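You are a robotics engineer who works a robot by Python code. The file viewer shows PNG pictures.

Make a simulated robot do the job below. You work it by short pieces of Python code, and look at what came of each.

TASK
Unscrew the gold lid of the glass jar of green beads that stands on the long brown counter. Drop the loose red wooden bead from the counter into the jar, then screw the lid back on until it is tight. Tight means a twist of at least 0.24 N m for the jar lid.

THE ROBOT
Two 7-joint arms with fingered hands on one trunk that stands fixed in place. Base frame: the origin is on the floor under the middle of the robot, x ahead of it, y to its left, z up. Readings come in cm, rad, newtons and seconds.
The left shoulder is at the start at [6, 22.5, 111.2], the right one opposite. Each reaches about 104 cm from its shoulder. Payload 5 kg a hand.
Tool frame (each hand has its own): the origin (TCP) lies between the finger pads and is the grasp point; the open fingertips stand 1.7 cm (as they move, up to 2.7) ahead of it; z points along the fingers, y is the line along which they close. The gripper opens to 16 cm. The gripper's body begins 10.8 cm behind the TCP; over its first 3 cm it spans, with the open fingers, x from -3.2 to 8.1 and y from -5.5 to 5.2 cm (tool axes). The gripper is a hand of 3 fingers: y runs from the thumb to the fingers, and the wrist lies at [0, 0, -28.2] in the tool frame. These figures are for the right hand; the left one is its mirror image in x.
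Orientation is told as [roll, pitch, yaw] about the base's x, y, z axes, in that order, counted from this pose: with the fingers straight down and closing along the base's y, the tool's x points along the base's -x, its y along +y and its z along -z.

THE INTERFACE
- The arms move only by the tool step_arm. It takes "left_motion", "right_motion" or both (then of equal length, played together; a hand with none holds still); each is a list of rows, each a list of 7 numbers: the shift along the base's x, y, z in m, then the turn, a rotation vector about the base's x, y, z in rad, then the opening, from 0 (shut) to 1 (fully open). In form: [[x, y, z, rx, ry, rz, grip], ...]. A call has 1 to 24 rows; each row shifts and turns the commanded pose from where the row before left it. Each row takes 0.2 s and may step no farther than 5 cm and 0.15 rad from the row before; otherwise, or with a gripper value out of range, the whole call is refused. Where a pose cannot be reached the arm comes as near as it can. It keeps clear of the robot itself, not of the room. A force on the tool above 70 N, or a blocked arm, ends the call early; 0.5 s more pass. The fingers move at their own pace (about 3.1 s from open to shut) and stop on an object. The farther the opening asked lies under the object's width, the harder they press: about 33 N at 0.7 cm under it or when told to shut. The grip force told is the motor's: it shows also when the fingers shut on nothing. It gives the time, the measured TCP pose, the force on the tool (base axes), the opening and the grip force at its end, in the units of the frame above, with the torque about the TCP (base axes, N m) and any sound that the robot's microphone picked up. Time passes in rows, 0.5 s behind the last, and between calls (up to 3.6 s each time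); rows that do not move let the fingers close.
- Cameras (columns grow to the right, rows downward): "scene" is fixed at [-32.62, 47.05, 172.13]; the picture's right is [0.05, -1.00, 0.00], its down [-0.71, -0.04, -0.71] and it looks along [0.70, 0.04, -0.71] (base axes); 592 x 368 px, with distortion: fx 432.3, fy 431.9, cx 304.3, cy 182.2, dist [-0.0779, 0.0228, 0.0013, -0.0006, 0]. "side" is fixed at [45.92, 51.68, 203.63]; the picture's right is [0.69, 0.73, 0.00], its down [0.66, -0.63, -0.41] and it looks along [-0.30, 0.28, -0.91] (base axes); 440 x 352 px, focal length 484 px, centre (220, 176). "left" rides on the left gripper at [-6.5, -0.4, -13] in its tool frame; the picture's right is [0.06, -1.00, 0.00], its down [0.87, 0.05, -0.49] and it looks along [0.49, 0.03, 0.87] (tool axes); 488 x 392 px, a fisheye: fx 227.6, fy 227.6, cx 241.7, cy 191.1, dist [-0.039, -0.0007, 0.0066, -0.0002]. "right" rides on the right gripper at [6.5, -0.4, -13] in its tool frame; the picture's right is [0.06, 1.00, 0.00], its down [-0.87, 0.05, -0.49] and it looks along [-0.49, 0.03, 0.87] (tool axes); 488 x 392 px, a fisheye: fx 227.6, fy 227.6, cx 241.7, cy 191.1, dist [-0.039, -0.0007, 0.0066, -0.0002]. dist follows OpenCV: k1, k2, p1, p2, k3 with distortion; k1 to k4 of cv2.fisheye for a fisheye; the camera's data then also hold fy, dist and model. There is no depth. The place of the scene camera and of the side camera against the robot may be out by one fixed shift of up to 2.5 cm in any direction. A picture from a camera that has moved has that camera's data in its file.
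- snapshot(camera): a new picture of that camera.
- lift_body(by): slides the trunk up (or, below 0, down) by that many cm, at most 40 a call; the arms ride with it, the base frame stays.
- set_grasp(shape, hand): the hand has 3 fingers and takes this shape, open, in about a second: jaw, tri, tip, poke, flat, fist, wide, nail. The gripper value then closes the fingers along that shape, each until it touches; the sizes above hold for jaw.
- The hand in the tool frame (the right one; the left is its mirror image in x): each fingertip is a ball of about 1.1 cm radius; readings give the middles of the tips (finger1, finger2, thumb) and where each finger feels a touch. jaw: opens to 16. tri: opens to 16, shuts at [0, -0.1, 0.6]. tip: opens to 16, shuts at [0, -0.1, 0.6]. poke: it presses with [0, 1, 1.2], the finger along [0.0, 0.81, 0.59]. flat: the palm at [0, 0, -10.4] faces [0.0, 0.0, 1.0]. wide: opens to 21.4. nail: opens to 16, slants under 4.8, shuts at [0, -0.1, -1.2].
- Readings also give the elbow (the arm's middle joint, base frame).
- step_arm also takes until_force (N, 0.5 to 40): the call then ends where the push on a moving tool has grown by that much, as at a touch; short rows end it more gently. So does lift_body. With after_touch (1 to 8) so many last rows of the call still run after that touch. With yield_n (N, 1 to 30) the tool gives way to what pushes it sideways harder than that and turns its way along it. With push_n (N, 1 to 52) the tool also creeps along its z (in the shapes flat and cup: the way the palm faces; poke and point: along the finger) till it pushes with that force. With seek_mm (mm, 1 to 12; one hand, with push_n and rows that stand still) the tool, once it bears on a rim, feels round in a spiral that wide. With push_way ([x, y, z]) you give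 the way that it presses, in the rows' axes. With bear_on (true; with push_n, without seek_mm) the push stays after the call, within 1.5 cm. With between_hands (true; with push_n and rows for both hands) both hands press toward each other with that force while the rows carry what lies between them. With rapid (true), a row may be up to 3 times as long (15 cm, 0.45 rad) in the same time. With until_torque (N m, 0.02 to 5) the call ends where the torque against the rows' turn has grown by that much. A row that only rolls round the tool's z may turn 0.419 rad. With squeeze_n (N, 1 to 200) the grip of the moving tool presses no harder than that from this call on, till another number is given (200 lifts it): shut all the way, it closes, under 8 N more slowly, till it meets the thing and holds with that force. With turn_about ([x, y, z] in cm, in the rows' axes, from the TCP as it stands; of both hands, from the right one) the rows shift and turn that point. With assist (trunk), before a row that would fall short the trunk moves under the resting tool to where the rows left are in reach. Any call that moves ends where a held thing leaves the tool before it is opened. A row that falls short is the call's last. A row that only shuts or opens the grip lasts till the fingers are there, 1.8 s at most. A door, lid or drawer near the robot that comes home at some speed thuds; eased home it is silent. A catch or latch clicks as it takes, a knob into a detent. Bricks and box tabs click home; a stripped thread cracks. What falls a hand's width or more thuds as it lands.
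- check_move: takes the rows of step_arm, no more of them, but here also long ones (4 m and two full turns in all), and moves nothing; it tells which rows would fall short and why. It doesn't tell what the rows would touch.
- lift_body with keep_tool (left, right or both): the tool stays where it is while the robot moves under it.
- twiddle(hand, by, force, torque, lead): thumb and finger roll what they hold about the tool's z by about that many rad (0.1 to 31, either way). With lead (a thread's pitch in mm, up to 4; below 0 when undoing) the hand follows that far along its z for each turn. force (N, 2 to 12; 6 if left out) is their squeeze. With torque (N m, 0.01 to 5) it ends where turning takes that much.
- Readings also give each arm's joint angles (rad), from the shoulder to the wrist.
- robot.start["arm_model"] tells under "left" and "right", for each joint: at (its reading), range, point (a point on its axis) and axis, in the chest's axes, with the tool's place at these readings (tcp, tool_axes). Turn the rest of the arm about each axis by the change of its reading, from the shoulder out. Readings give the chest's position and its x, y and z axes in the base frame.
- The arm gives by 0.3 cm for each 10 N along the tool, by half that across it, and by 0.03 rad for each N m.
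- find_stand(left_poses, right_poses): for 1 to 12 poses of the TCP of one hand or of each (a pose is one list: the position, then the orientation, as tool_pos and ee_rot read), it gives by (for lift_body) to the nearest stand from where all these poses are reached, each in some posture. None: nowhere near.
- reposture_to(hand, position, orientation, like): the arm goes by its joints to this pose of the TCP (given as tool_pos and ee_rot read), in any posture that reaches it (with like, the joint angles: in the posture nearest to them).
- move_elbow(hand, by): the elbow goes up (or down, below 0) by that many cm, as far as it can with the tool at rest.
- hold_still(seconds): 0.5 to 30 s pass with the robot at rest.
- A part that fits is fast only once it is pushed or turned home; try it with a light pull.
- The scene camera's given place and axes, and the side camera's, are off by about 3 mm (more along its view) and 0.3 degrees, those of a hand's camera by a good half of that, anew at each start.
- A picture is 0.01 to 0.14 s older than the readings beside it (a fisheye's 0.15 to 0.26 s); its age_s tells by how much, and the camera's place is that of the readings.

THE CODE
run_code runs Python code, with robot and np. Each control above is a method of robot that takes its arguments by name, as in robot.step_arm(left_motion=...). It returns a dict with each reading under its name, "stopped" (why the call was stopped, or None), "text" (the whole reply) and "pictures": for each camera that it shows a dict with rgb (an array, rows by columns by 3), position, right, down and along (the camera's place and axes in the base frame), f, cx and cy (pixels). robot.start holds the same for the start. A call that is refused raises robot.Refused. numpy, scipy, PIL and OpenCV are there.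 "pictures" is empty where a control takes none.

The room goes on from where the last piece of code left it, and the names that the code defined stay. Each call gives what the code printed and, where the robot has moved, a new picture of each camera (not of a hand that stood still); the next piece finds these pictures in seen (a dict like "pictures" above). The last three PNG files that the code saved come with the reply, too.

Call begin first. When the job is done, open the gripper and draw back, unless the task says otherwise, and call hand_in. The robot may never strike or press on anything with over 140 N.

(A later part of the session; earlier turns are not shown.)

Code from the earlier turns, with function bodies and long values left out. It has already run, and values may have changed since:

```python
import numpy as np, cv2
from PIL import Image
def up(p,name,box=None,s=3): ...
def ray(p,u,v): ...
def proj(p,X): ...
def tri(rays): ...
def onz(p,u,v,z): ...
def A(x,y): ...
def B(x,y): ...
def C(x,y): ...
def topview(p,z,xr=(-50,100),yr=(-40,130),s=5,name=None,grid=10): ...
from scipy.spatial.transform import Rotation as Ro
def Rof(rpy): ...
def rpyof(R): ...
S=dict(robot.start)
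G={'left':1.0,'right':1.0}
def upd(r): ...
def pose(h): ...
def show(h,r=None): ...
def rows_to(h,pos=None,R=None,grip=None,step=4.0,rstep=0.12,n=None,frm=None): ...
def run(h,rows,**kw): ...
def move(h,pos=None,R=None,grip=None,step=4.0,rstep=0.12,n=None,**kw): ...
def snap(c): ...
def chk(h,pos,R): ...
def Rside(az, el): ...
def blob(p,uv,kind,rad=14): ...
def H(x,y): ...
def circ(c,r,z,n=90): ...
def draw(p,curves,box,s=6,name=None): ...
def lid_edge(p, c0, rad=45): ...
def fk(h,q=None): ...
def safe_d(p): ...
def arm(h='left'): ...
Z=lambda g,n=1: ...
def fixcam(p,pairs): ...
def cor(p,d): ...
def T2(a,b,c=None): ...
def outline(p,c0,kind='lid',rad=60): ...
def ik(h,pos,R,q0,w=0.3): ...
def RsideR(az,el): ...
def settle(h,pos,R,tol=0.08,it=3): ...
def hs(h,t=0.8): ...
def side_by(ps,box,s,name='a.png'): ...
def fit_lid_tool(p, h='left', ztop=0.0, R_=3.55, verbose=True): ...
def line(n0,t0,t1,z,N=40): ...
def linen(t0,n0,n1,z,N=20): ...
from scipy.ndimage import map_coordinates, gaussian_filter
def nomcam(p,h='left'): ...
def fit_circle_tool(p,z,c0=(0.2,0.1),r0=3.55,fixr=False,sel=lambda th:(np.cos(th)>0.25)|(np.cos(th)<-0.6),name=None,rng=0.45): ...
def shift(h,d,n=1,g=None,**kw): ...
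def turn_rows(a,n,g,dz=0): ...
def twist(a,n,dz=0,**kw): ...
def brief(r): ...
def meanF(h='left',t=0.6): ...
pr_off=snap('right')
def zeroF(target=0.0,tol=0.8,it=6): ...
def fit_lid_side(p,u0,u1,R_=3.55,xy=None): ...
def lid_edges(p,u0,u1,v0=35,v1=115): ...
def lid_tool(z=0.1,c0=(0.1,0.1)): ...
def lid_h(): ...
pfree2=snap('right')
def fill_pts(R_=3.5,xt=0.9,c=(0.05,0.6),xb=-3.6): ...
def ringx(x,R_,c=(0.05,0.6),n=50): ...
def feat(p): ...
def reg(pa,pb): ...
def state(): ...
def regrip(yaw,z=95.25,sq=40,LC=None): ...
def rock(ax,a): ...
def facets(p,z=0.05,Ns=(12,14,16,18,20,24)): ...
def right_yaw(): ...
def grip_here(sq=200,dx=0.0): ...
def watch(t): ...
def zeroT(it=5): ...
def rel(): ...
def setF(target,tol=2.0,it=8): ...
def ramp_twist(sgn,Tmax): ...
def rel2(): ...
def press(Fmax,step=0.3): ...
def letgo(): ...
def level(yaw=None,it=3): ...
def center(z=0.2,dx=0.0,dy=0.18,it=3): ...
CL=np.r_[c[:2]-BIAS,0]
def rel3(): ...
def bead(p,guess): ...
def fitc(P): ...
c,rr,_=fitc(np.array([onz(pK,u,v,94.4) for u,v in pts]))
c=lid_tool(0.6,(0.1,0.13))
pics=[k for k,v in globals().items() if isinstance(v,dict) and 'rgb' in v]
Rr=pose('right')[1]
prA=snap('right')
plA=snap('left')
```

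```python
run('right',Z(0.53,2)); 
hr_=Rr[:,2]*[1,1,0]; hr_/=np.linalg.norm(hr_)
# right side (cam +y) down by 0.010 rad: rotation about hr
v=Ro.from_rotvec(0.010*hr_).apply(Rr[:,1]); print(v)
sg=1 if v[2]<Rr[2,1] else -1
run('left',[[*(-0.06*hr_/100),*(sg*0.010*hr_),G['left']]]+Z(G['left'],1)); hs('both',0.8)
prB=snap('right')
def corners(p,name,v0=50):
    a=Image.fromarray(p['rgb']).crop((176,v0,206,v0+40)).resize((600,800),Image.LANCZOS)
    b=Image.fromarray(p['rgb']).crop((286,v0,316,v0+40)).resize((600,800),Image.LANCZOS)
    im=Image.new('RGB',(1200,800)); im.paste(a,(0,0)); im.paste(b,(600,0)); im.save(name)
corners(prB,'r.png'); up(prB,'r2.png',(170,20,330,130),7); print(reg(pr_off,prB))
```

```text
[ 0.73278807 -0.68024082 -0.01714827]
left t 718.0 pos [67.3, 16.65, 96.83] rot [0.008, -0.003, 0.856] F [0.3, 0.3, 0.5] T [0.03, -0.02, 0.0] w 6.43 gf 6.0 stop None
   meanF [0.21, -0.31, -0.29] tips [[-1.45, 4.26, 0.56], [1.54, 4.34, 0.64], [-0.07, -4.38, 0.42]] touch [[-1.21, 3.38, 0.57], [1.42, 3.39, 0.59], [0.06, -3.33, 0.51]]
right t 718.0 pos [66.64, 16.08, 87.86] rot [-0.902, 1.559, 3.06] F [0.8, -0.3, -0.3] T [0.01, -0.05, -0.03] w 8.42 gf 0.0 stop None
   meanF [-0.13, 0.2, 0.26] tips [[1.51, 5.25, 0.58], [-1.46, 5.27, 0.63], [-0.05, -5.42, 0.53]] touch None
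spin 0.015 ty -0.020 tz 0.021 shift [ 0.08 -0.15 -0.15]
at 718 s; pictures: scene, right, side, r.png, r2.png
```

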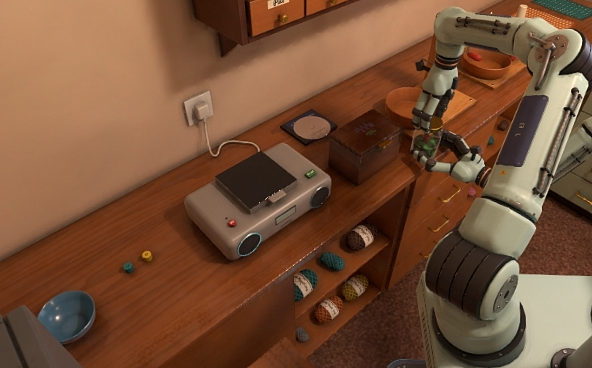

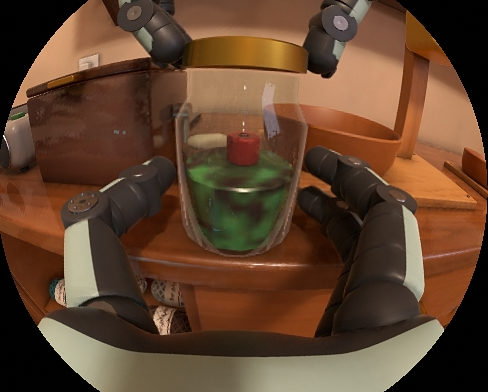

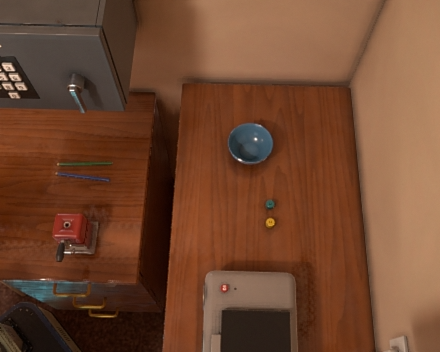

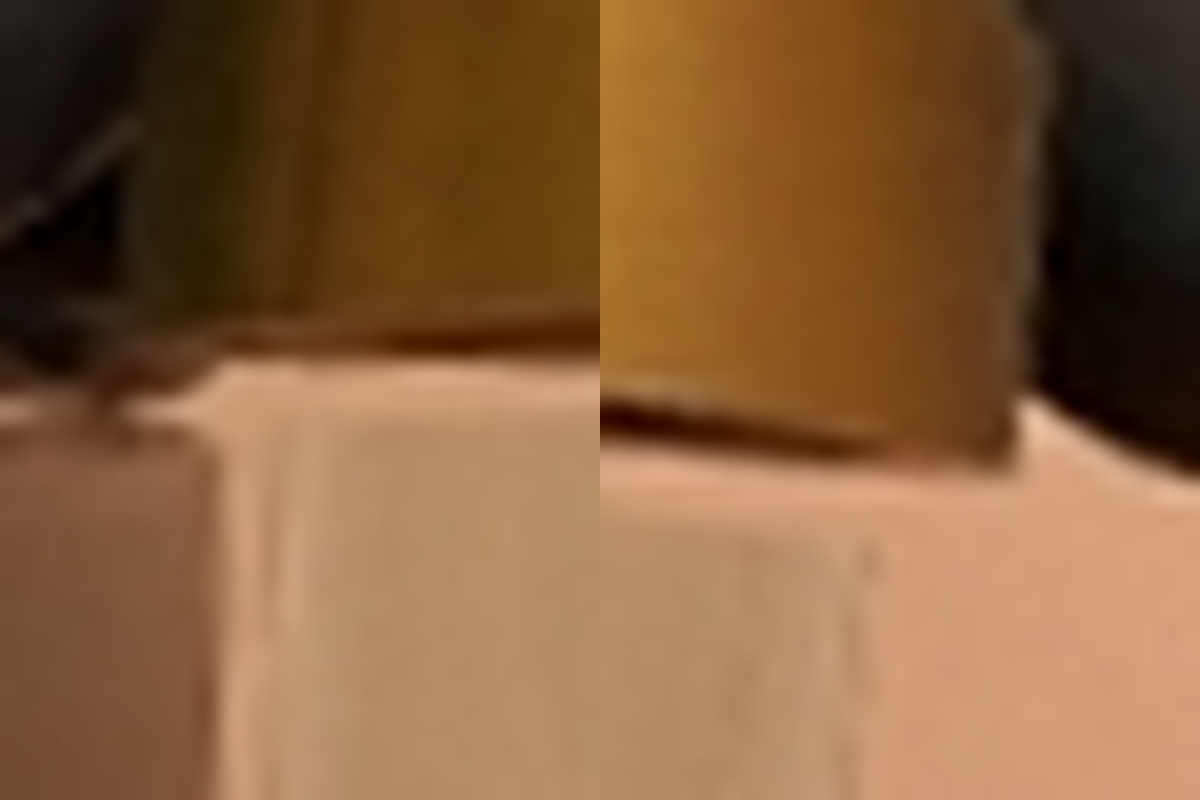

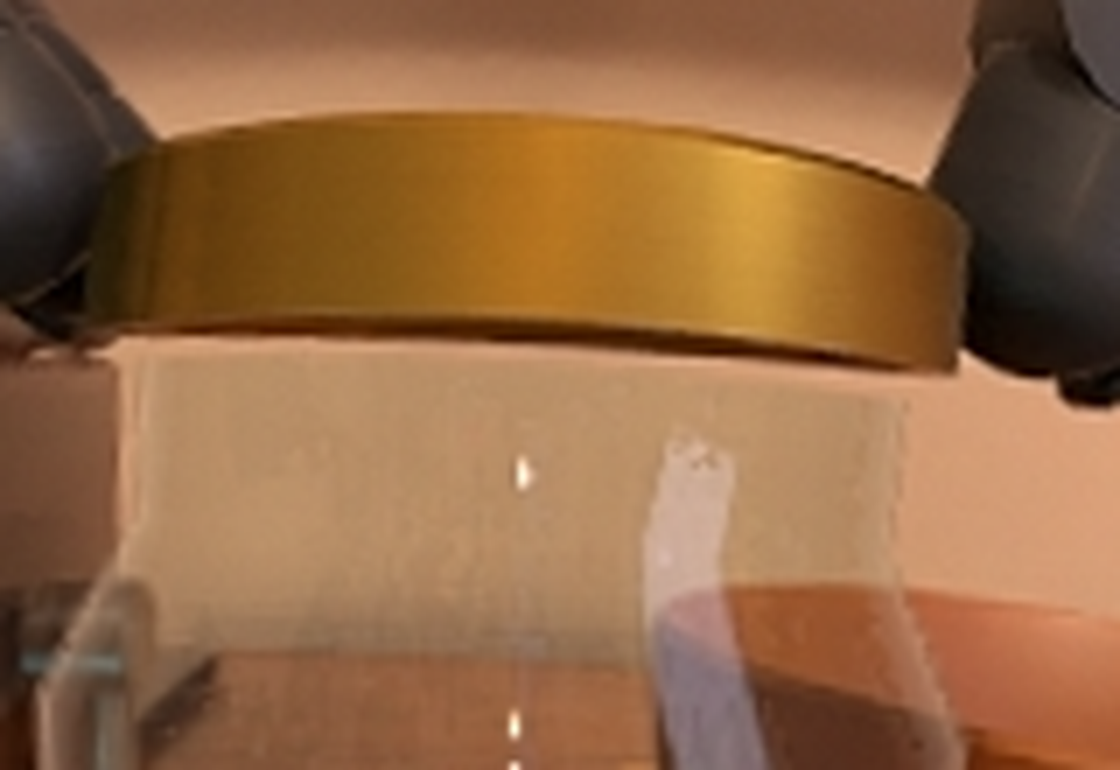

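```python
r=shift('left',[0,0,-1.1],8,until_force=2); brief(r); hs('left',0.8)
prC=snap('right'); up(prC,'r.png',(170,20,330,130),7); print(fit_lid_side(prC,198,292),reg(pr_off,prC))
```

```text
yaw 0.856 z 96.45 q7 1.61 LF [-0.2, 0.5, 0.3] LT [-0.01, 0.03, 0.0] RF [-0.1, 0.4, 0.5] RT [0.0, 0.02, 0.01] w 6.43 8.42 stopped in row 5 (left hand): the force on the tool changed by as much as was asked; the commanded pose now lies on the row's line, as far along as the tool got []
left t 720.2 pos [67.31, 16.57, 96.45] rot [0.008, -0.003, 0.856] F [0.0, -0.4, 1.0] T [0.04, 0.02, 0.01] w 6.43 gf 5.5 stop None
   meanF [-0.02, -0.28, 0.89] tips [[-1.45, 4.26, 0.56], [1.54, 4.34, 0.64], [-0.01, -4.46, 0.45]] touch [[-1.18, 3.5, 0.58], [1.39, 3.33, 0.61], [0.16, -3.38, 0.49]]
(array([ 8.199e+00,  8.300e-02,  6.000e-01, -8.000e-03, -2.800e-02,
        1.437e+00]), np.float64(0.15)) spin 0.012 ty -0.020 tz 0.018 shift [ 0.09 -0.14 -0.16]
at 720 s; pictures: scene, side, r.png
```

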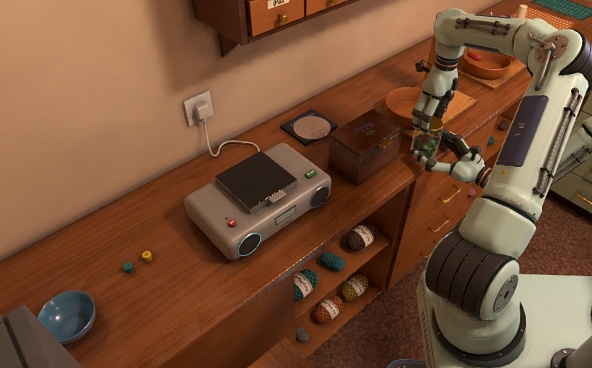

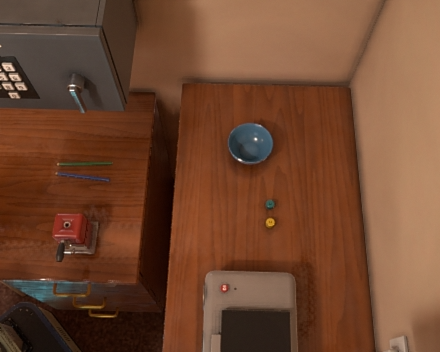

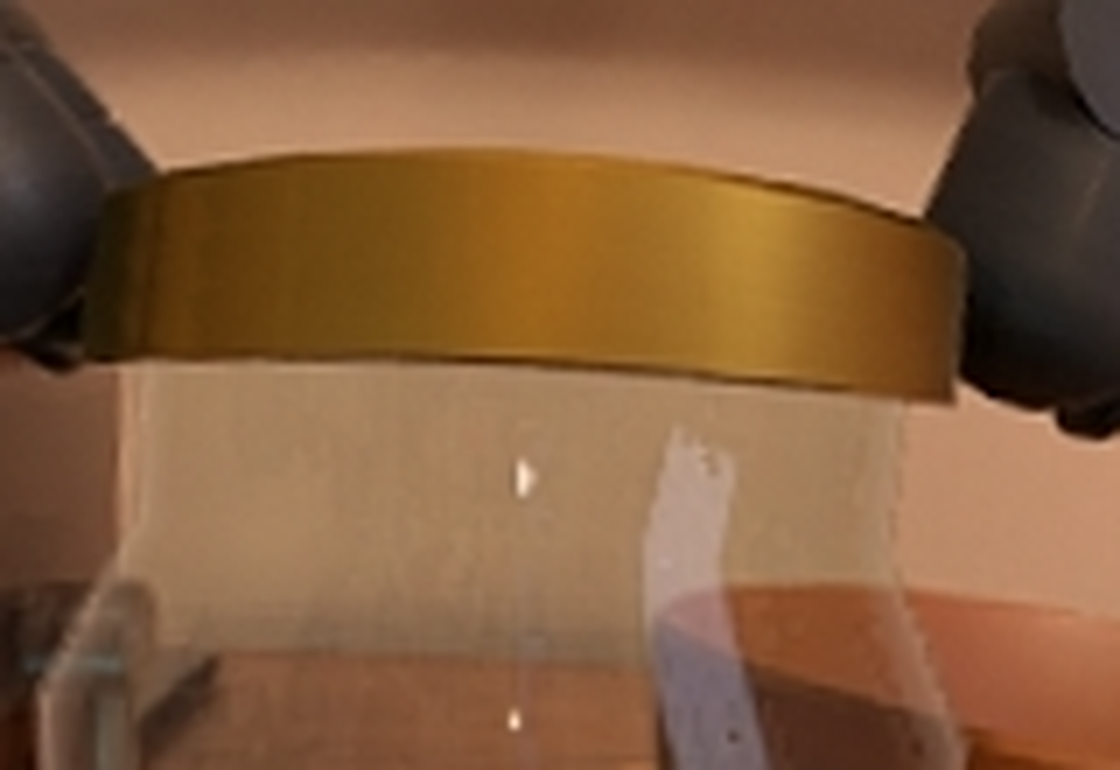

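```python
def avgFT(n=10):
    F=[];T=[]
    for i in range(n):
        upd(robot.hold_still(seconds=0.5)); F.append(S['left_mean force']); T.append(S['left_torque'])
    return np.mean(F,0).round(2),np.mean(T,0).round(3)
shift('left',[0,0,-0.06],1)
F1,T1=avgFT(); print(F1,T1,S['left_touch'])
prD=snap('right'); print(fit_lid_side(prD,198,292))
shift('left',[0,0,0.3],2)
F0,T0=avgFT(); print(F0,T0)
prE=snap('right'); print(fit_lid_side(prE,198,292))
dF=F1-F0; dT=T1-T0; rr=np.array([-dT[1],dT[0],0])/dF[2]*100; print('contact at',rr,'along hr',rr@hr_,'right',rr@Rr[:,1])
plE=snap('left'); up(plE,'l.png',(170,90,320,230),7)
```

```text
[ 0.1  -0.13  0.78] [0.001 0.009 0.006] [[-1.11, 3.39, 0.63], [1.43, 3.38, 0.6], [0.03, -3.42, 0.41]]
(array([ 8.198e+00,  8.300e-02,  6.000e-01, -7.000e-03, -2.700e-02,
        1.438e+00]), np.float64(0.15))
[ 0.01 -0.01 -0.03] [-0.003  0.006  0.005]
Traceback (most recent call last):
  File "code103", line 11, in <module>
    prE=snap('right'); print(fit_lid_side(prE,198,292))
                             ~~~~~~~~~~~~^^^^^^^^^^^^^
  File "code49", line 29, in fit_lid_side
    s=least_squares(res,[7,0.1,0.6,0,0,1.4],loss='soft_l1',f_scale=0.3)
  File "code49", line 28, in res
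    return np.r_[np.interp(top[:,0],T[o,0],T[o,1])-top[:,1],np.interp(bot[:,0],B_[o2,0],B_[o2,1])-bot[:,1],(x[1]-0.1)*20,(x[2]-0.6)*20]
                           ~~~^^^^^
IndexError: too many indices for array: array is 1-dimensional, but 2 were indexed
at 731 s; pictures: scene, side
```

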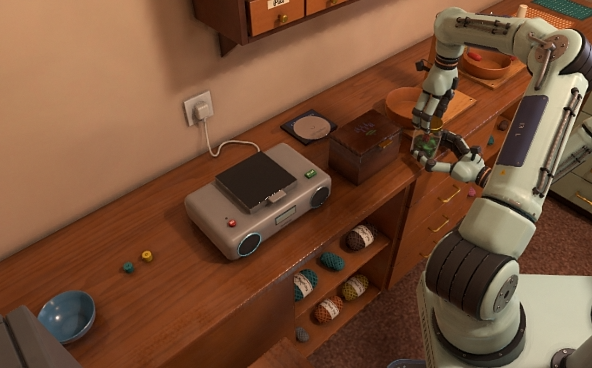

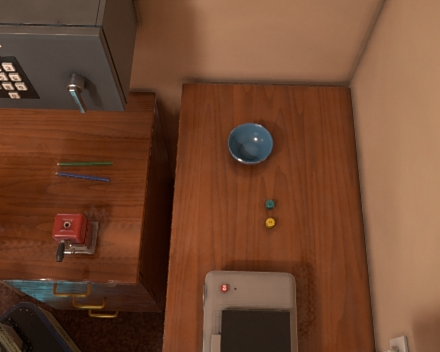

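```python
print(CL); CL=np.array([0.0,0.15,0.0])
shift('left',[0,0,0.25],1)
r=twist(-1.57,14); hs('left',0.8); level(); hs('left',0.6)
prF=snap('right'); plF=snap('left')
up(prF,'r.png',(170,20,330,130),7); up(plF,'l.png',(170,90,320,230),7); corners(prF,'r2.png',45)
print(fit_circle_tool(plF,0.6,c0=(0.1,0.15),rng=0.5)[0])
```

```text
[0.    0.218 0.   ]
left t 736.1 pos [66.93, 16.66, 96.89] rot [0.01, -0.002, -0.717] F [-0.5, -0.4, -0.4] T [0.01, 0.0, 0.03] w 6.43 gf 5.6 stop None
   meanF [0.03, -0.28, -0.02] tips [[-1.45, 4.26, 0.56], [1.54, 4.34, 0.64], [-0.01, -4.46, 0.45]] touch [[-1.2, 3.3, 0.56], [1.45, 3.43, 0.6], [0.11, -3.42, 0.46]]
left t 736.9 pos [66.96, 16.66, 96.94] rot [-0.003, -0.003, -0.725] F [0.4, 0.0, -0.3] T [-0.01, 0.02, 0.01] w 6.43 gf 6.1 stop None
left t 737.5 pos [66.96, 16.66, 96.94] rot [-0.004, -0.002, -0.723] F [0.9, -0.1, 0.8] T [-0.02, 0.0, -0.04] w 6.43 gf 6.2 stop None
   meanF [-0.26, -0.19, -0.26] tips [[-1.45, 4.26, 0.56], [1.54, 4.34, 0.64], [-0.01, -4.46, 0.45]] touch [[-1.21, 3.38, 0.52], [1.4, 3.4, 0.64], [0.13, -3.39, 0.44]]
[0.108 0.113 3.55 ]
at 738 s; pictures: scene, left, side, r.png, l.png, r2.png
```

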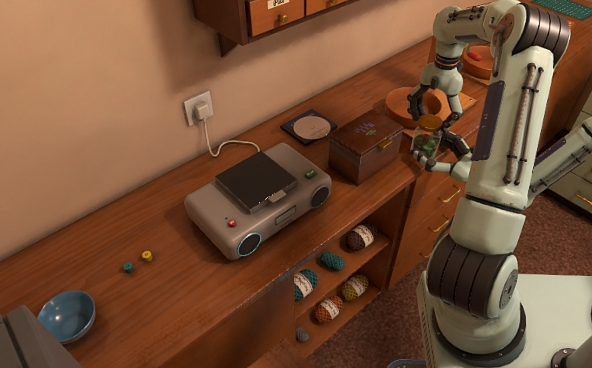

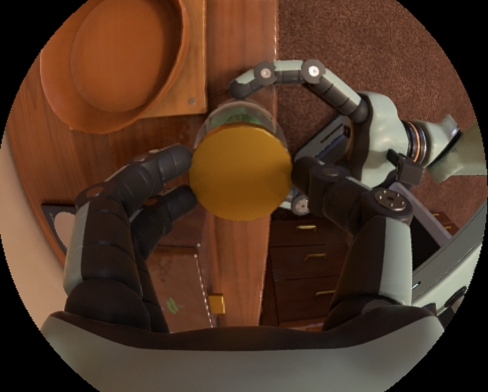

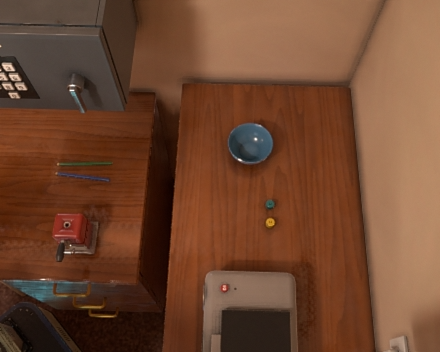

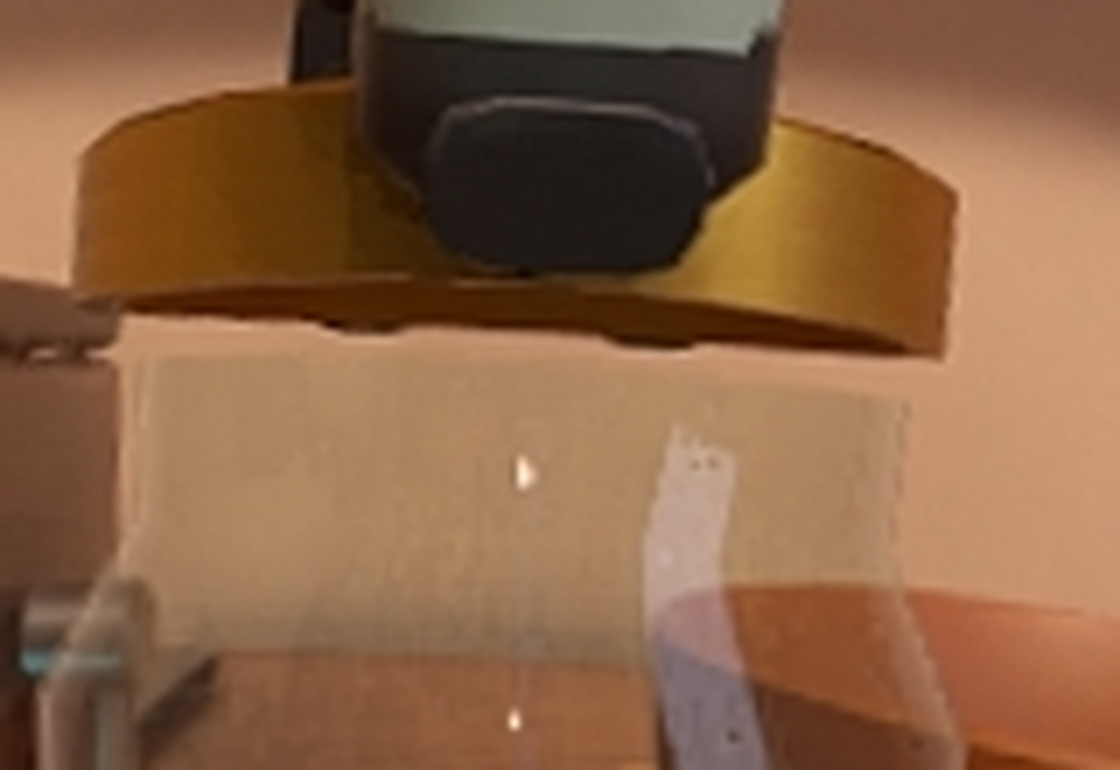

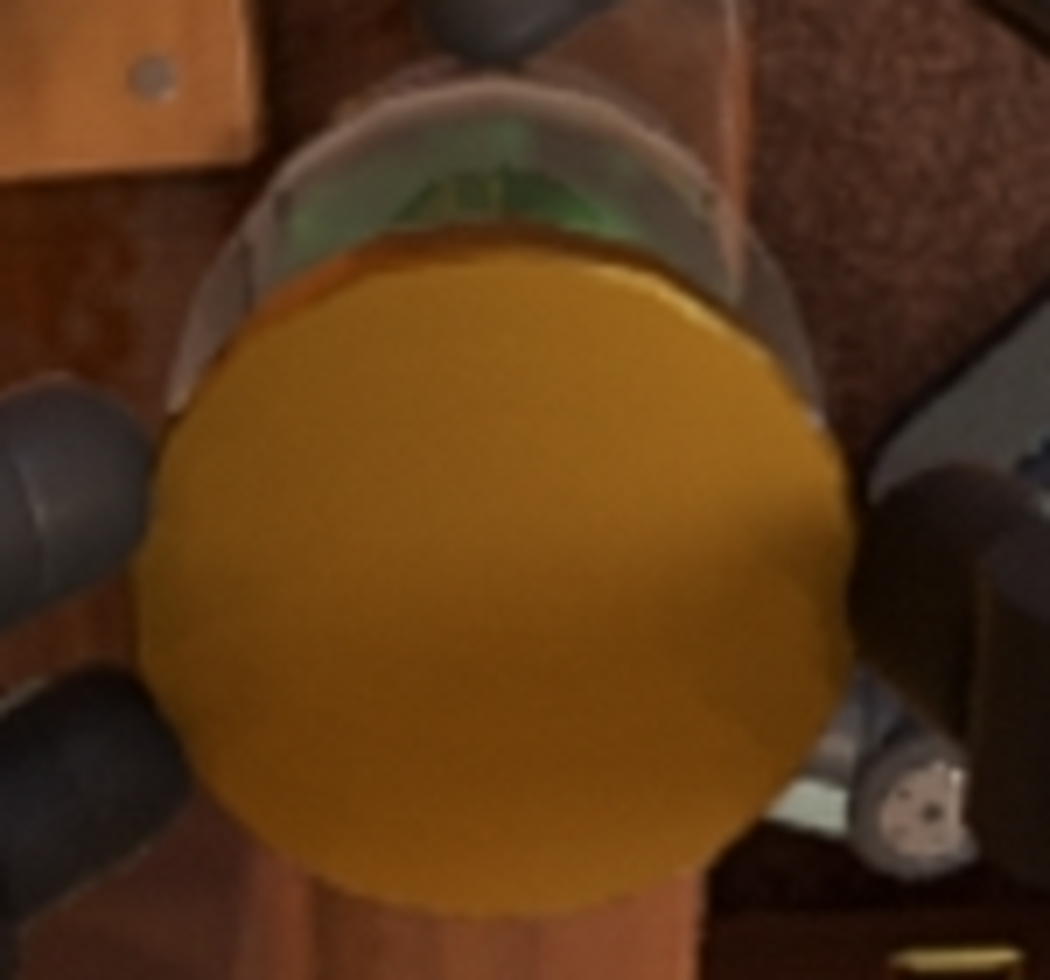

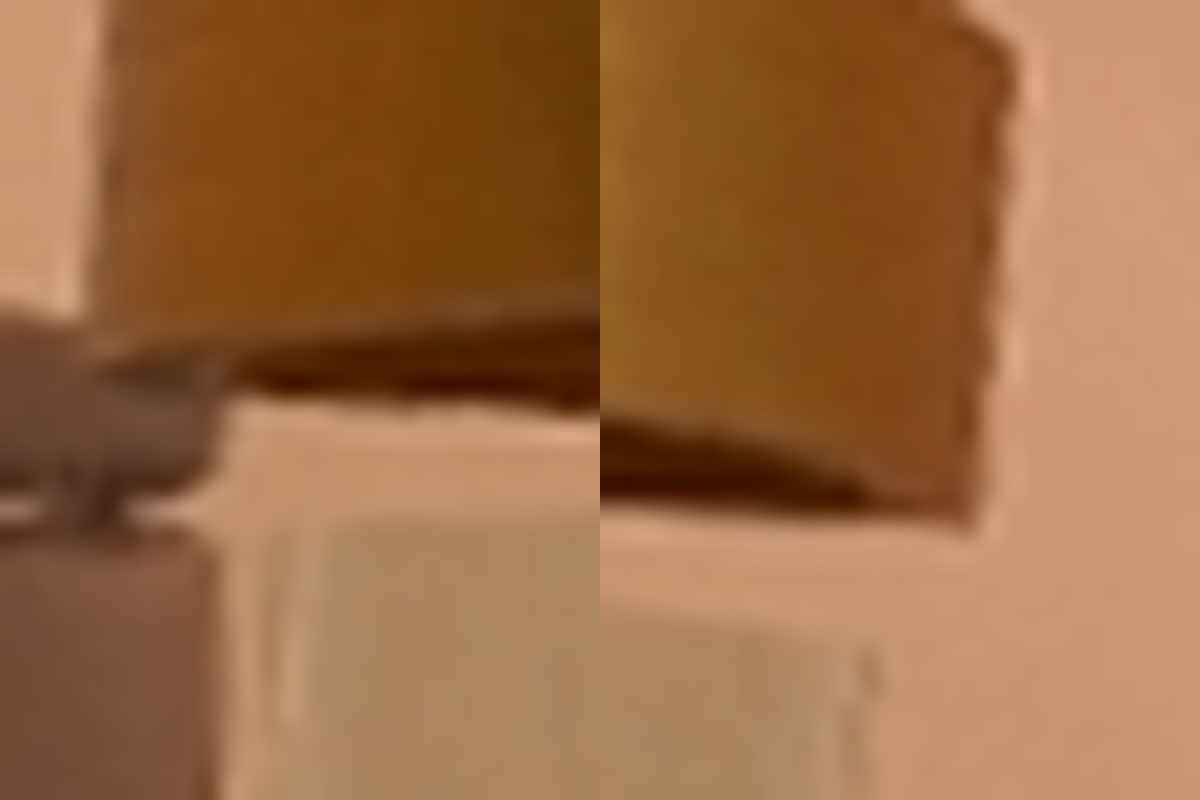

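```python
q=nomcam(plF)
def tp_(pts,z): return np.array([onz(q,u/7+170-0.5,v/7+90-0.5,z) for u,v in pts])
Lp=[(167,400),(177,355),(192,315),(230,242),(270,185)]; Rp=[(821,410),(812,350),(798,305),(765,243),(716,180)]
for z in (4.2,4.7,5.2):
    A_=tp_(Lp,z);B_=tp_(Rp,z); print(z); print(np.c_[A_[:,:2],B_[:,:2]].round(2))
o=np.array(q['position'])
az=lambda P:np.arctan2(P[:,1]-o[1],P[:,0]-o[0])
aL=az(tp_(Lp,5));aR=az(tp_(Rp,5)); print(aL.round(3),aR.round(3))
am=(aL.max()+aR.min())/2; d=3.85/np.sin((aL.max()-aR.min())/2); print('jar centre in tool',o[0]+d*np.cos(am),o[1]+d*np.sin(am),' at x=0.1:',o[1]+6.6*np.tan(am))
up(plF,'l.png',(188,100,228,155),18); up(plF,'l2.png',(255,100,295,155),18)
```

```text
4.2
[[-1.16  3.84 -0.55 -3.65]
 [-1.69  3.65 -1.28 -3.54]
 [-2.14  3.41 -1.82 -3.38]
 [-2.94  2.88 -2.55 -3.02]
 [-3.55  2.36 -3.29 -2.49]]
4.7
[[-1.    3.96 -0.38 -3.75]
 [-1.55  3.77 -1.13 -3.63]
 [-2.01  3.52 -1.68 -3.47]
 [-2.84  2.97 -2.44 -3.09]
 [-3.46  2.44 -3.2  -2.55]]
5.2
[[-0.85  4.09 -0.2  -3.84]
 [-1.41  3.88 -0.98 -3.73]
 [-1.89  3.63 -1.55 -3.56]
 [-2.74  3.07 -2.32 -3.17]
 [-3.38  2.52 -3.1  -2.61]]
[0.671 0.699 0.719 0.745 0.753] [-0.5   -0.542 -0.567 -0.585 -0.576]
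jar centre in tool -0.31374651399064124 0.12024650331288034  at x=0.1: 0.15504142040580693
at 738 s; pictures: l.png, l2.png
```

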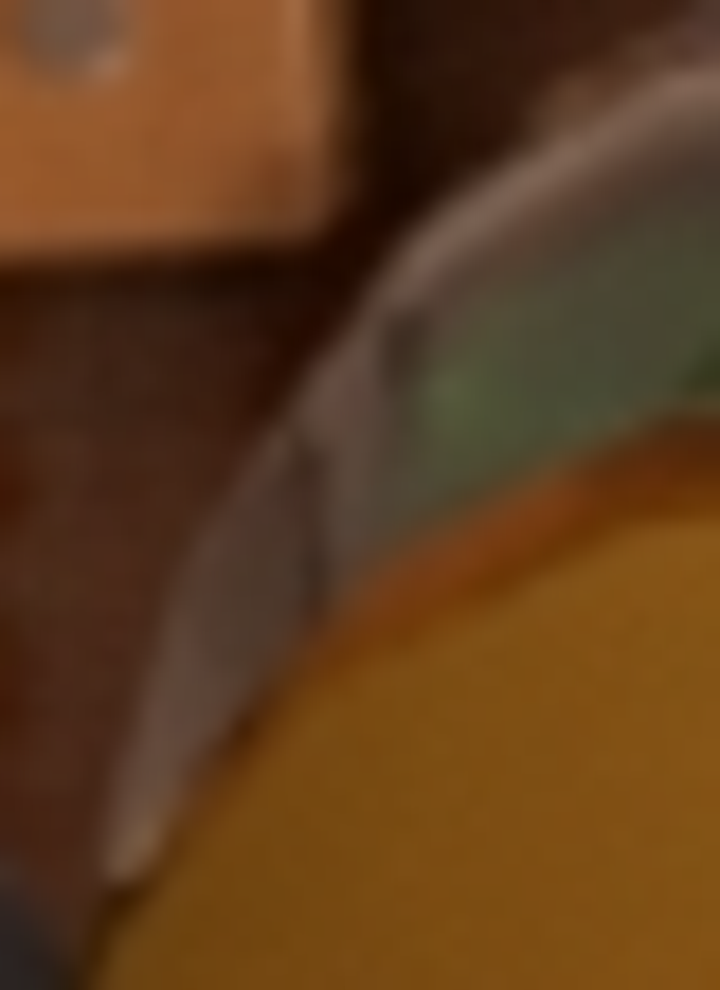

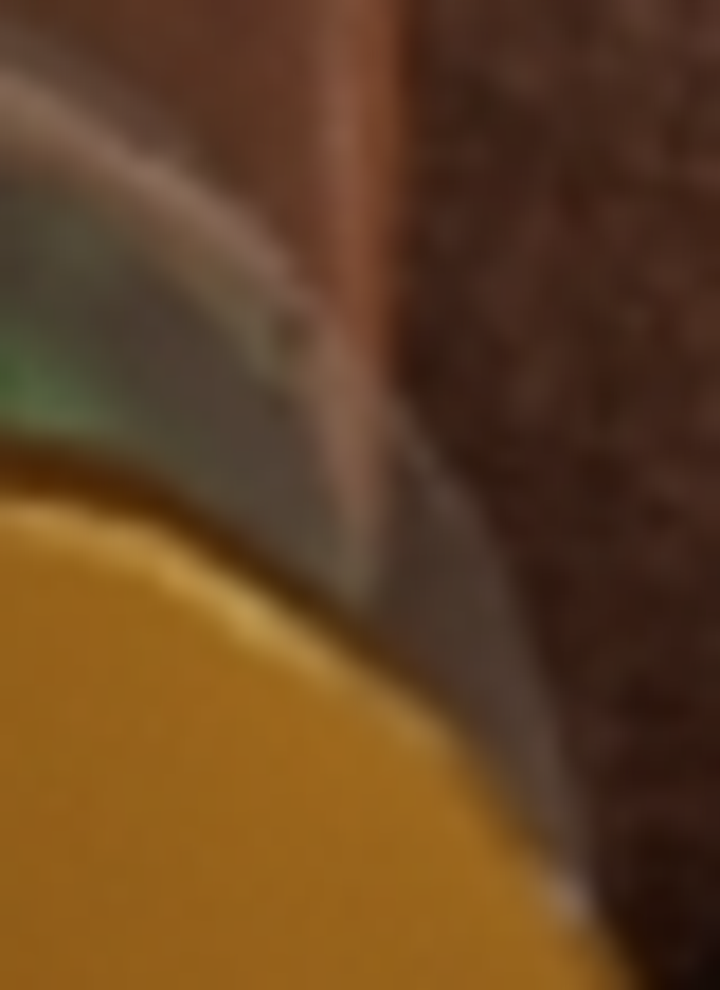

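```python
def lid_lr(p):
    # silhouette columns of the lid near its lower corners (blue/red ratio)
    im=p['rgb'].astype(float); f=gaussian_filter(im[...,2],0.5)
    return f
def edge_u(p,v,u0,u1,ch=1):
    im=gaussian_filter(p['rgb'][...,ch].astype(float),(1.0,0.5))
    us=np.arange(u0,u1,0.05); val=map_coordinates(im,[np.full(len(us),v),us],order=3); g=np.abs(np.gradient(val))
    return round(us[np.argmax(g)]+0.5,2)
print('before',edge_u(prF,55,172,190),edge_u(prF,64,298,314))
yr=Rr[:,1]*[1,1,0]
run('left',[[*((0.15*yr+[0,0,-0.15])/100),*(-sg*0.006*hr_),G['left']]]+Z(G['left'],1)); hs('left',0.8)
prG=snap('right'); print('after',edge_u(prG,56,172,190),edge_u(prG,66,298,314)); corners(prG,'r2.png',45)
```

```text
before 180.8 305.3
left t 738.8 pos [66.98, 16.51, 96.83] rot [-0.003, -0.002, -0.725] F [0.6, 0.3, -1.0] T [-0.01, -0.04, 0.0] w 6.43 gf 5.8 stop None
   meanF [0.0, 0.15, -0.11] tips [[-1.45, 4.26, 0.56], [1.54, 4.34, 0.64], [-0.01, -4.46, 0.45]] touch [[-1.2, 3.45, 0.6], [1.5, 3.31, 0.62], [0.08, -3.42, 0.55]]
after 182.3 306.15
at 739 s; pictures: scene, side, r2.png
```

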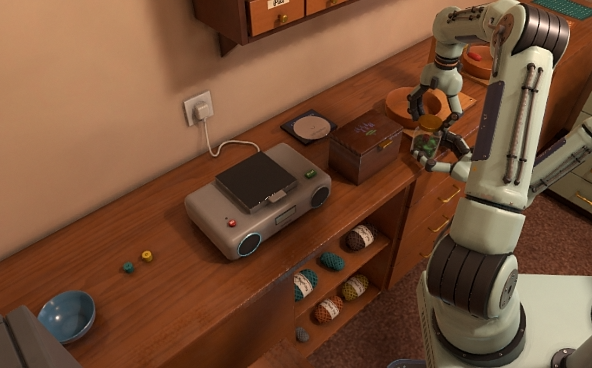

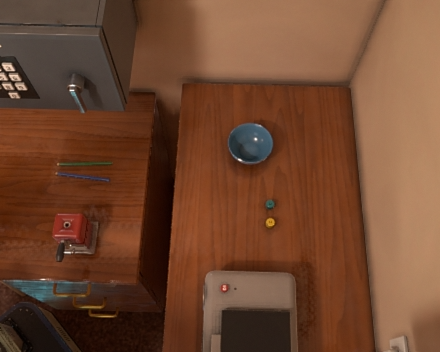

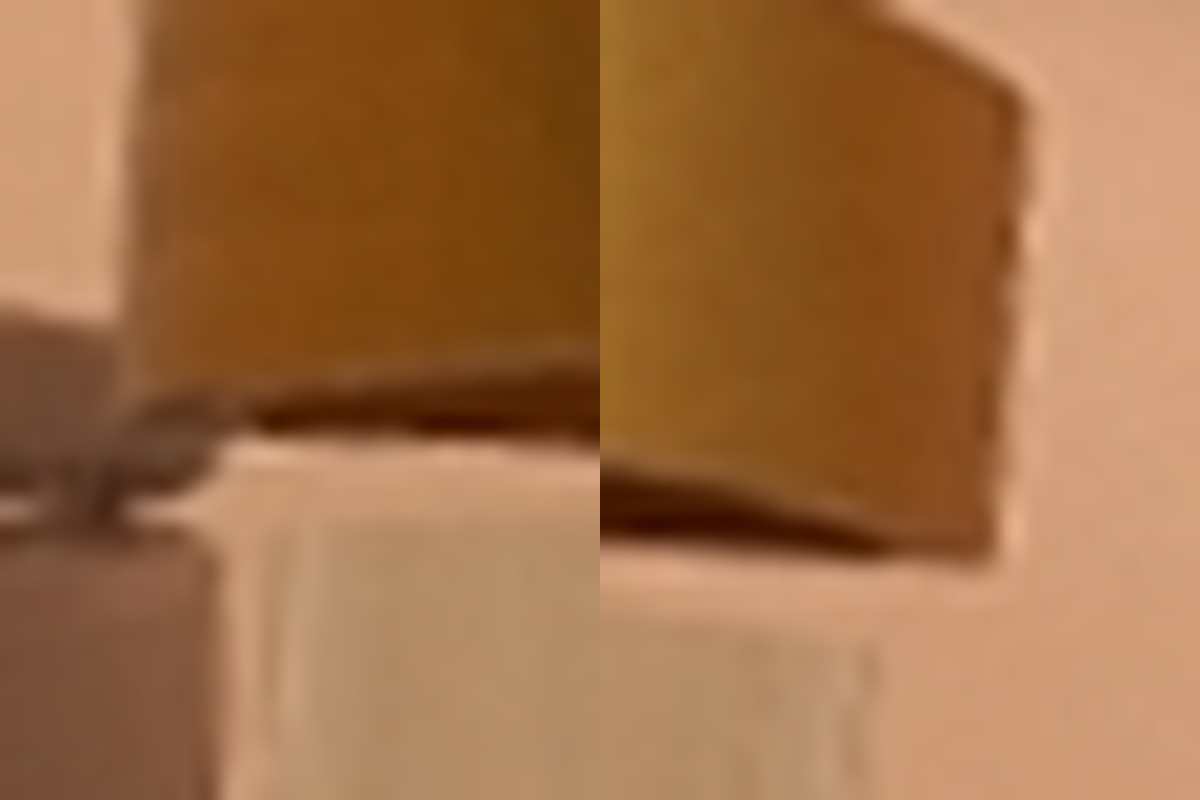

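```python
shift('left',0.07*yr,1); hs('left',0.6)
prG=snap('right'); print('after',edge_u(prG,56,172,190),edge_u(prG,66,298,314))
r=shift('left',[0,0,-1.2],8,until_force=2.5); brief(r); hs('left',0.8)
prH=snap('right'); plH=snap('left'); up(prH,'r.png',(170,20,330,130),7); corners(prH,'r2.png',55); print(reg(pr_off,prH))
print(fit_circle_tool(plH,0.6,c0=(0.1,0.15),rng=0.5)[0])
```

```text
left t 739.8 pos [67.1, 16.6, 96.82] rot [-0.001, -0.003, -0.725] F [0.4, -0.1, 0.0] T [0.0, 0.01, 0.02] w 6.43 gf 6.3 stop None
   meanF [-0.13, -0.25, -0.19] tips [[-1.45, 4.26, 0.56], [1.54, 4.34, 0.64], [-0.01, -4.46, 0.45]] touch [[-1.21, 3.37, 0.57], [1.43, 3.43, 0.62], [0.14, -3.43, 0.5]]
after 183.7 308.1
yaw -0.725 z 96.36 q7 0.37 LF [0.7, 0.2, 0.8] LT [0.01, -0.01, -0.03] RF [0.2, -0.8, -0.1] RT [-0.02, -0.01, -0.01] w 6.42 8.42 stopped in row 4 (left hand): the force on the tool changed by as much as was asked; the commanded pose now lies on the row's line, as far along as the tool got []
left t 742.0 pos [67.07, 16.65, 96.36] rot [0.0, -0.001, -0.724] F [-0.9, 0.8, 1.3] T [0.03, -0.01, 0.01] w 6.42 gf 6.0 stop None
   meanF [-0.14, 0.08, 1.3] tips [[-1.45, 4.26, 0.56], [1.54, 4.34, 0.64], [-0.01, -4.46, 0.45]] touch [[-1.25, 3.4, 0.64], [1.36, 3.37, 0.63], [0.11, -3.38, 0.49]]
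spin 0.020 ty -0.020 tz 0.025 shift [ 0.05 -0.16 -0.13]
[0.14  0.116 3.565]
at 742 s; pictures: scene, left, side, r.png, r2.png
```

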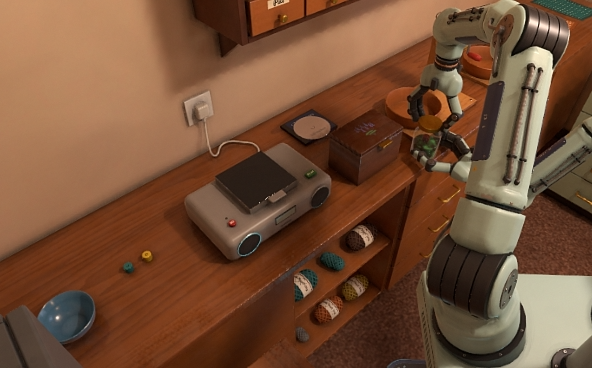

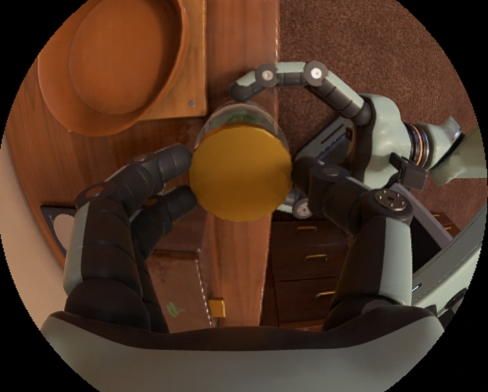

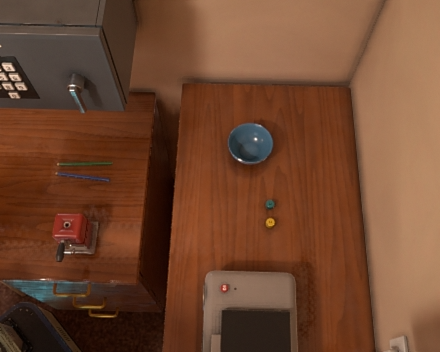

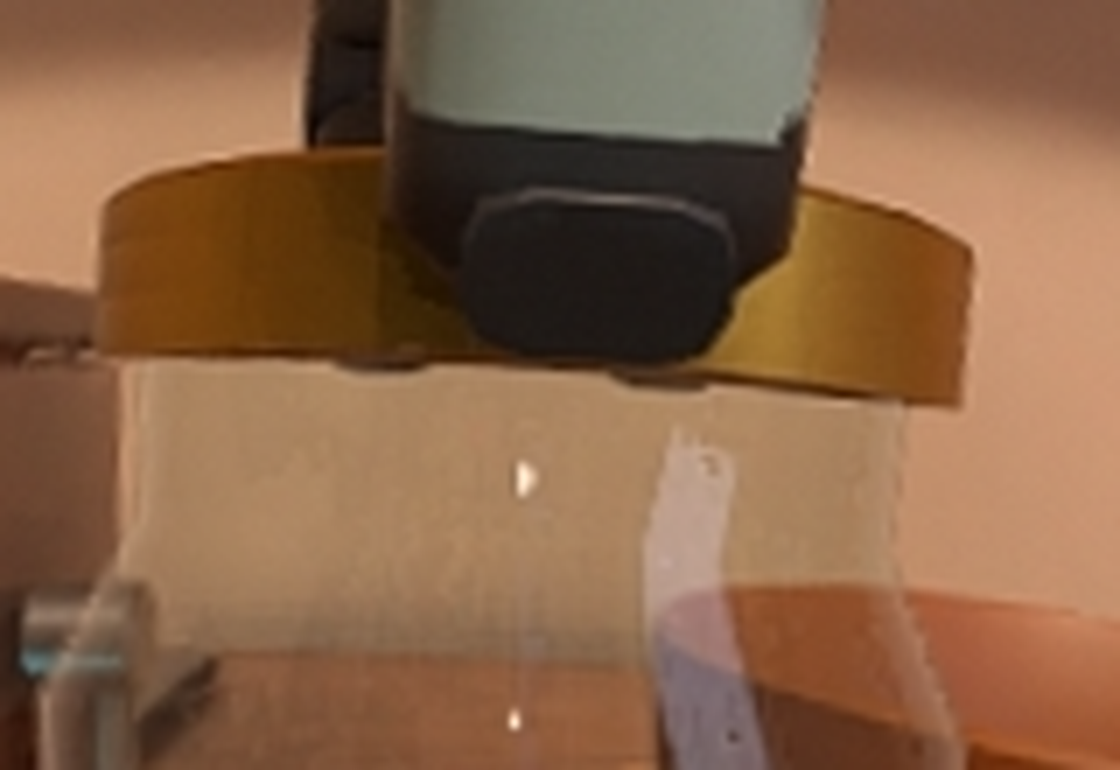

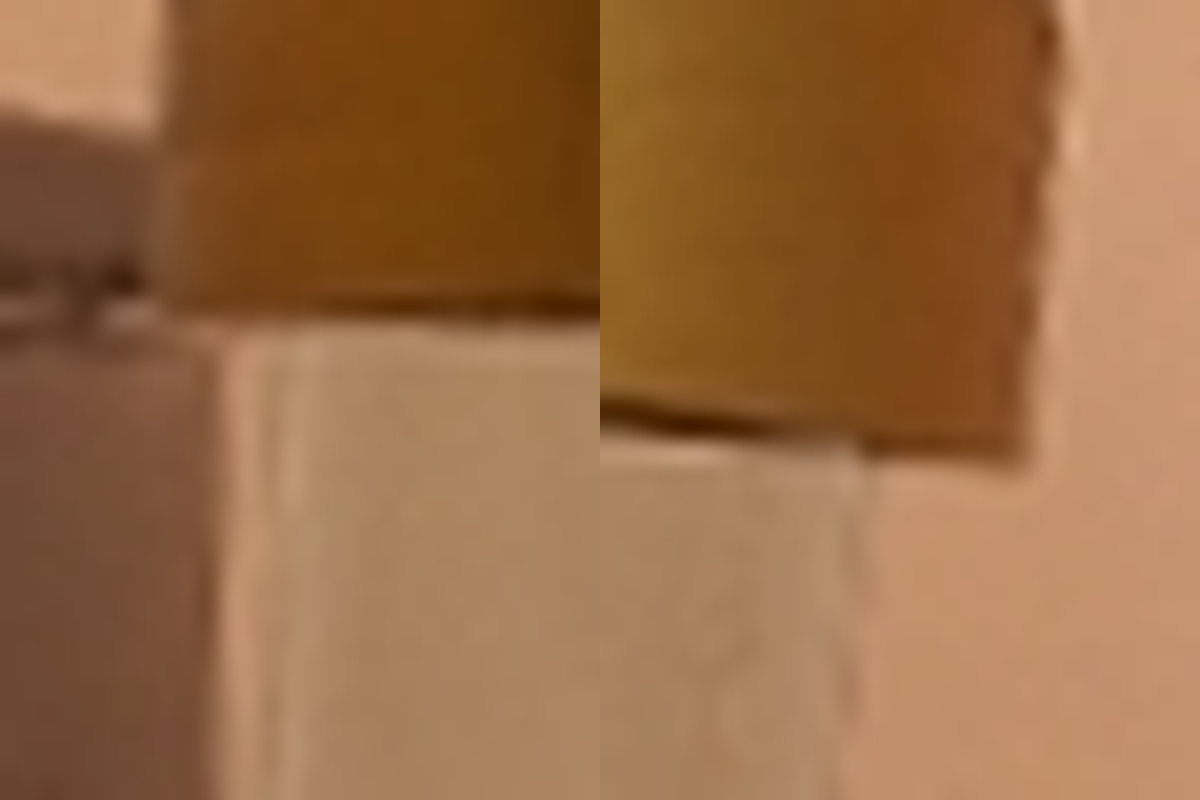

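```python
g=G['left']
rows=[[*(-0.02*yr/100),0,0,0,g]]*3+Z(g,2)
r=run('left',rows,push_n=2); brief(r); hs('left',0.8)
prH=snap('right'); plH=snap('left'); up(prH,'r.png',(170,20,330,130),7); corners(prH,'r2.png',55); print(reg(pr_off,prH))
print(fit_circle_tool(plH,0.6,c0=(0.1,0.15),rng=0.5)[0])
```

```text
yaw -0.724 z 96.33 q7 0.38 LF [-0.8, -0.1, 3.1] LT [0.07, 0.01, -0.02] RF [0.8, -0.1, 0.2] RT [0.02, 0.0, 0.01] w 6.42 8.42 None []
left t 743.9 pos [67.07, 16.65, 96.36] rot [0.0, -0.001, -0.724] F [0.2, 0.8, 1.1] T [0.05, -0.02, -0.01] w 6.42 gf 5.9 stop None
   meanF [-0.23, -0.15, 1.74] tips [[-1.45, 4.26, 0.56], [1.54, 4.34, 0.64], [-0.01, -4.46, 0.45]] touch [[-1.23, 3.42, 0.62], [1.42, 3.4, 0.66], [0.02, -3.4, 0.52]]
spin 0.018 ty -0.021 tz 0.026 shift [ 0.05 -0.15 -0.13]
[0.136 0.13  3.574]
at 744 s; pictures: scene, side, r.png, r2.png
```

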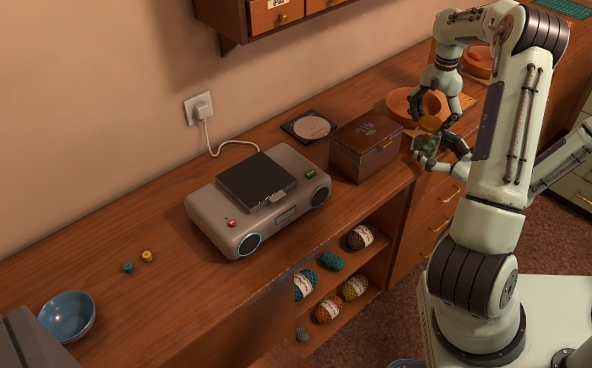

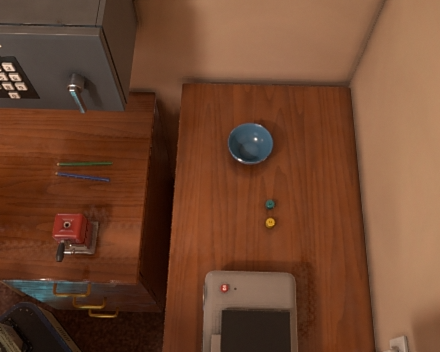

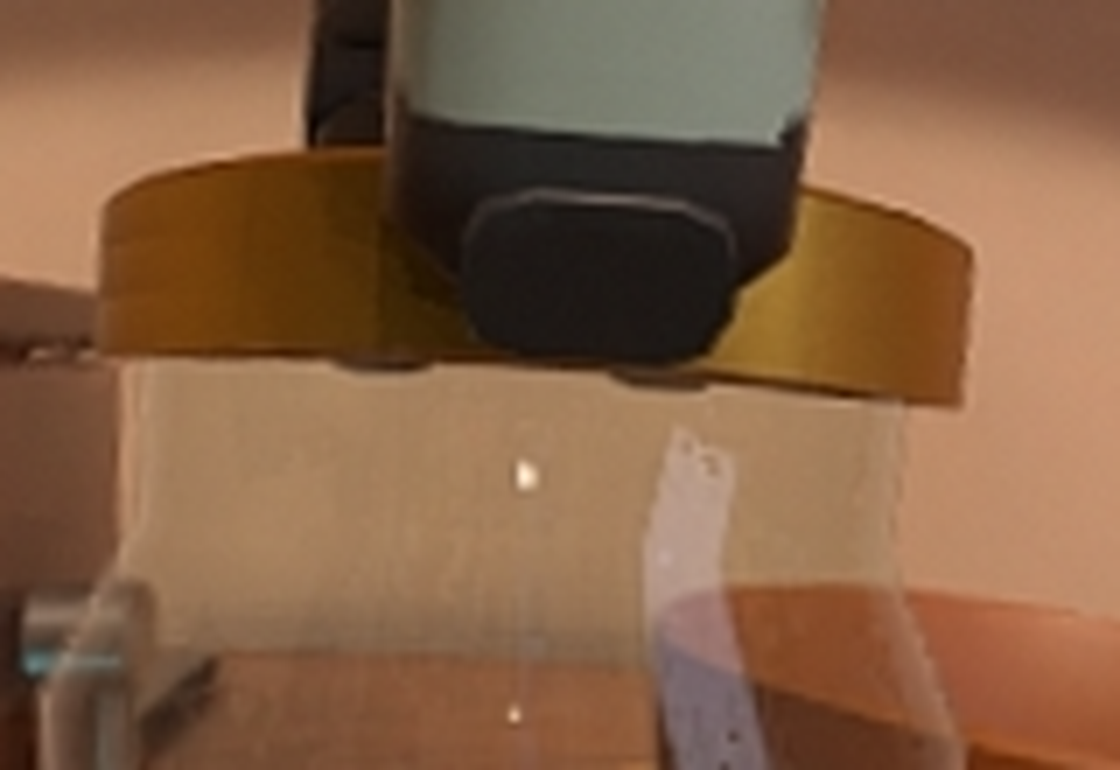

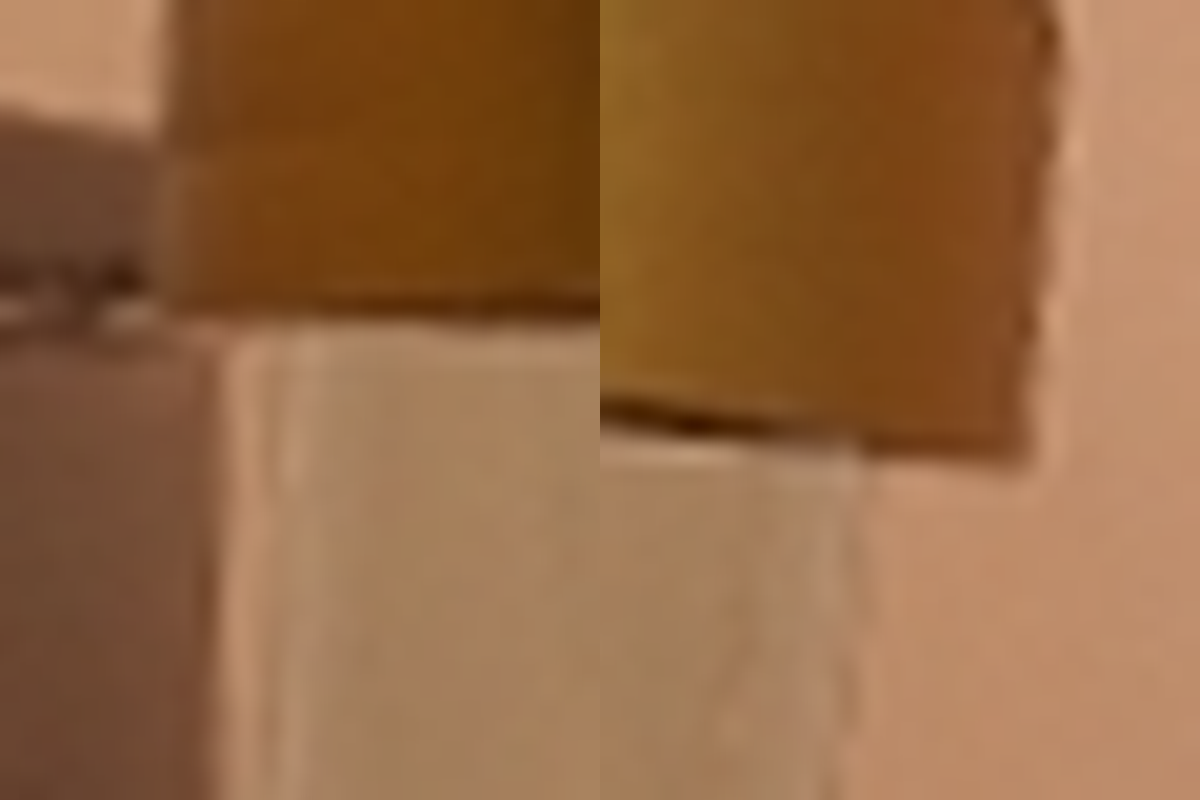

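```python
F1,T1=avgFT(16); print(F1,T1)
dF=F1; dT=T1-T0; rr=np.array([-dT[1],dT[0],0])/dF[2]*100; print('contact at',rr,'along hr',rr@hr_,'right',rr@yr)
```

```text
[-0.09  0.02  1.28] [ 0.038 -0.029  0.006]
contact at [2.734375 3.203125 0.      ] along hr 4.207872416331162 right -0.1752002475726686
at 752 s; pictures: scene, side
```

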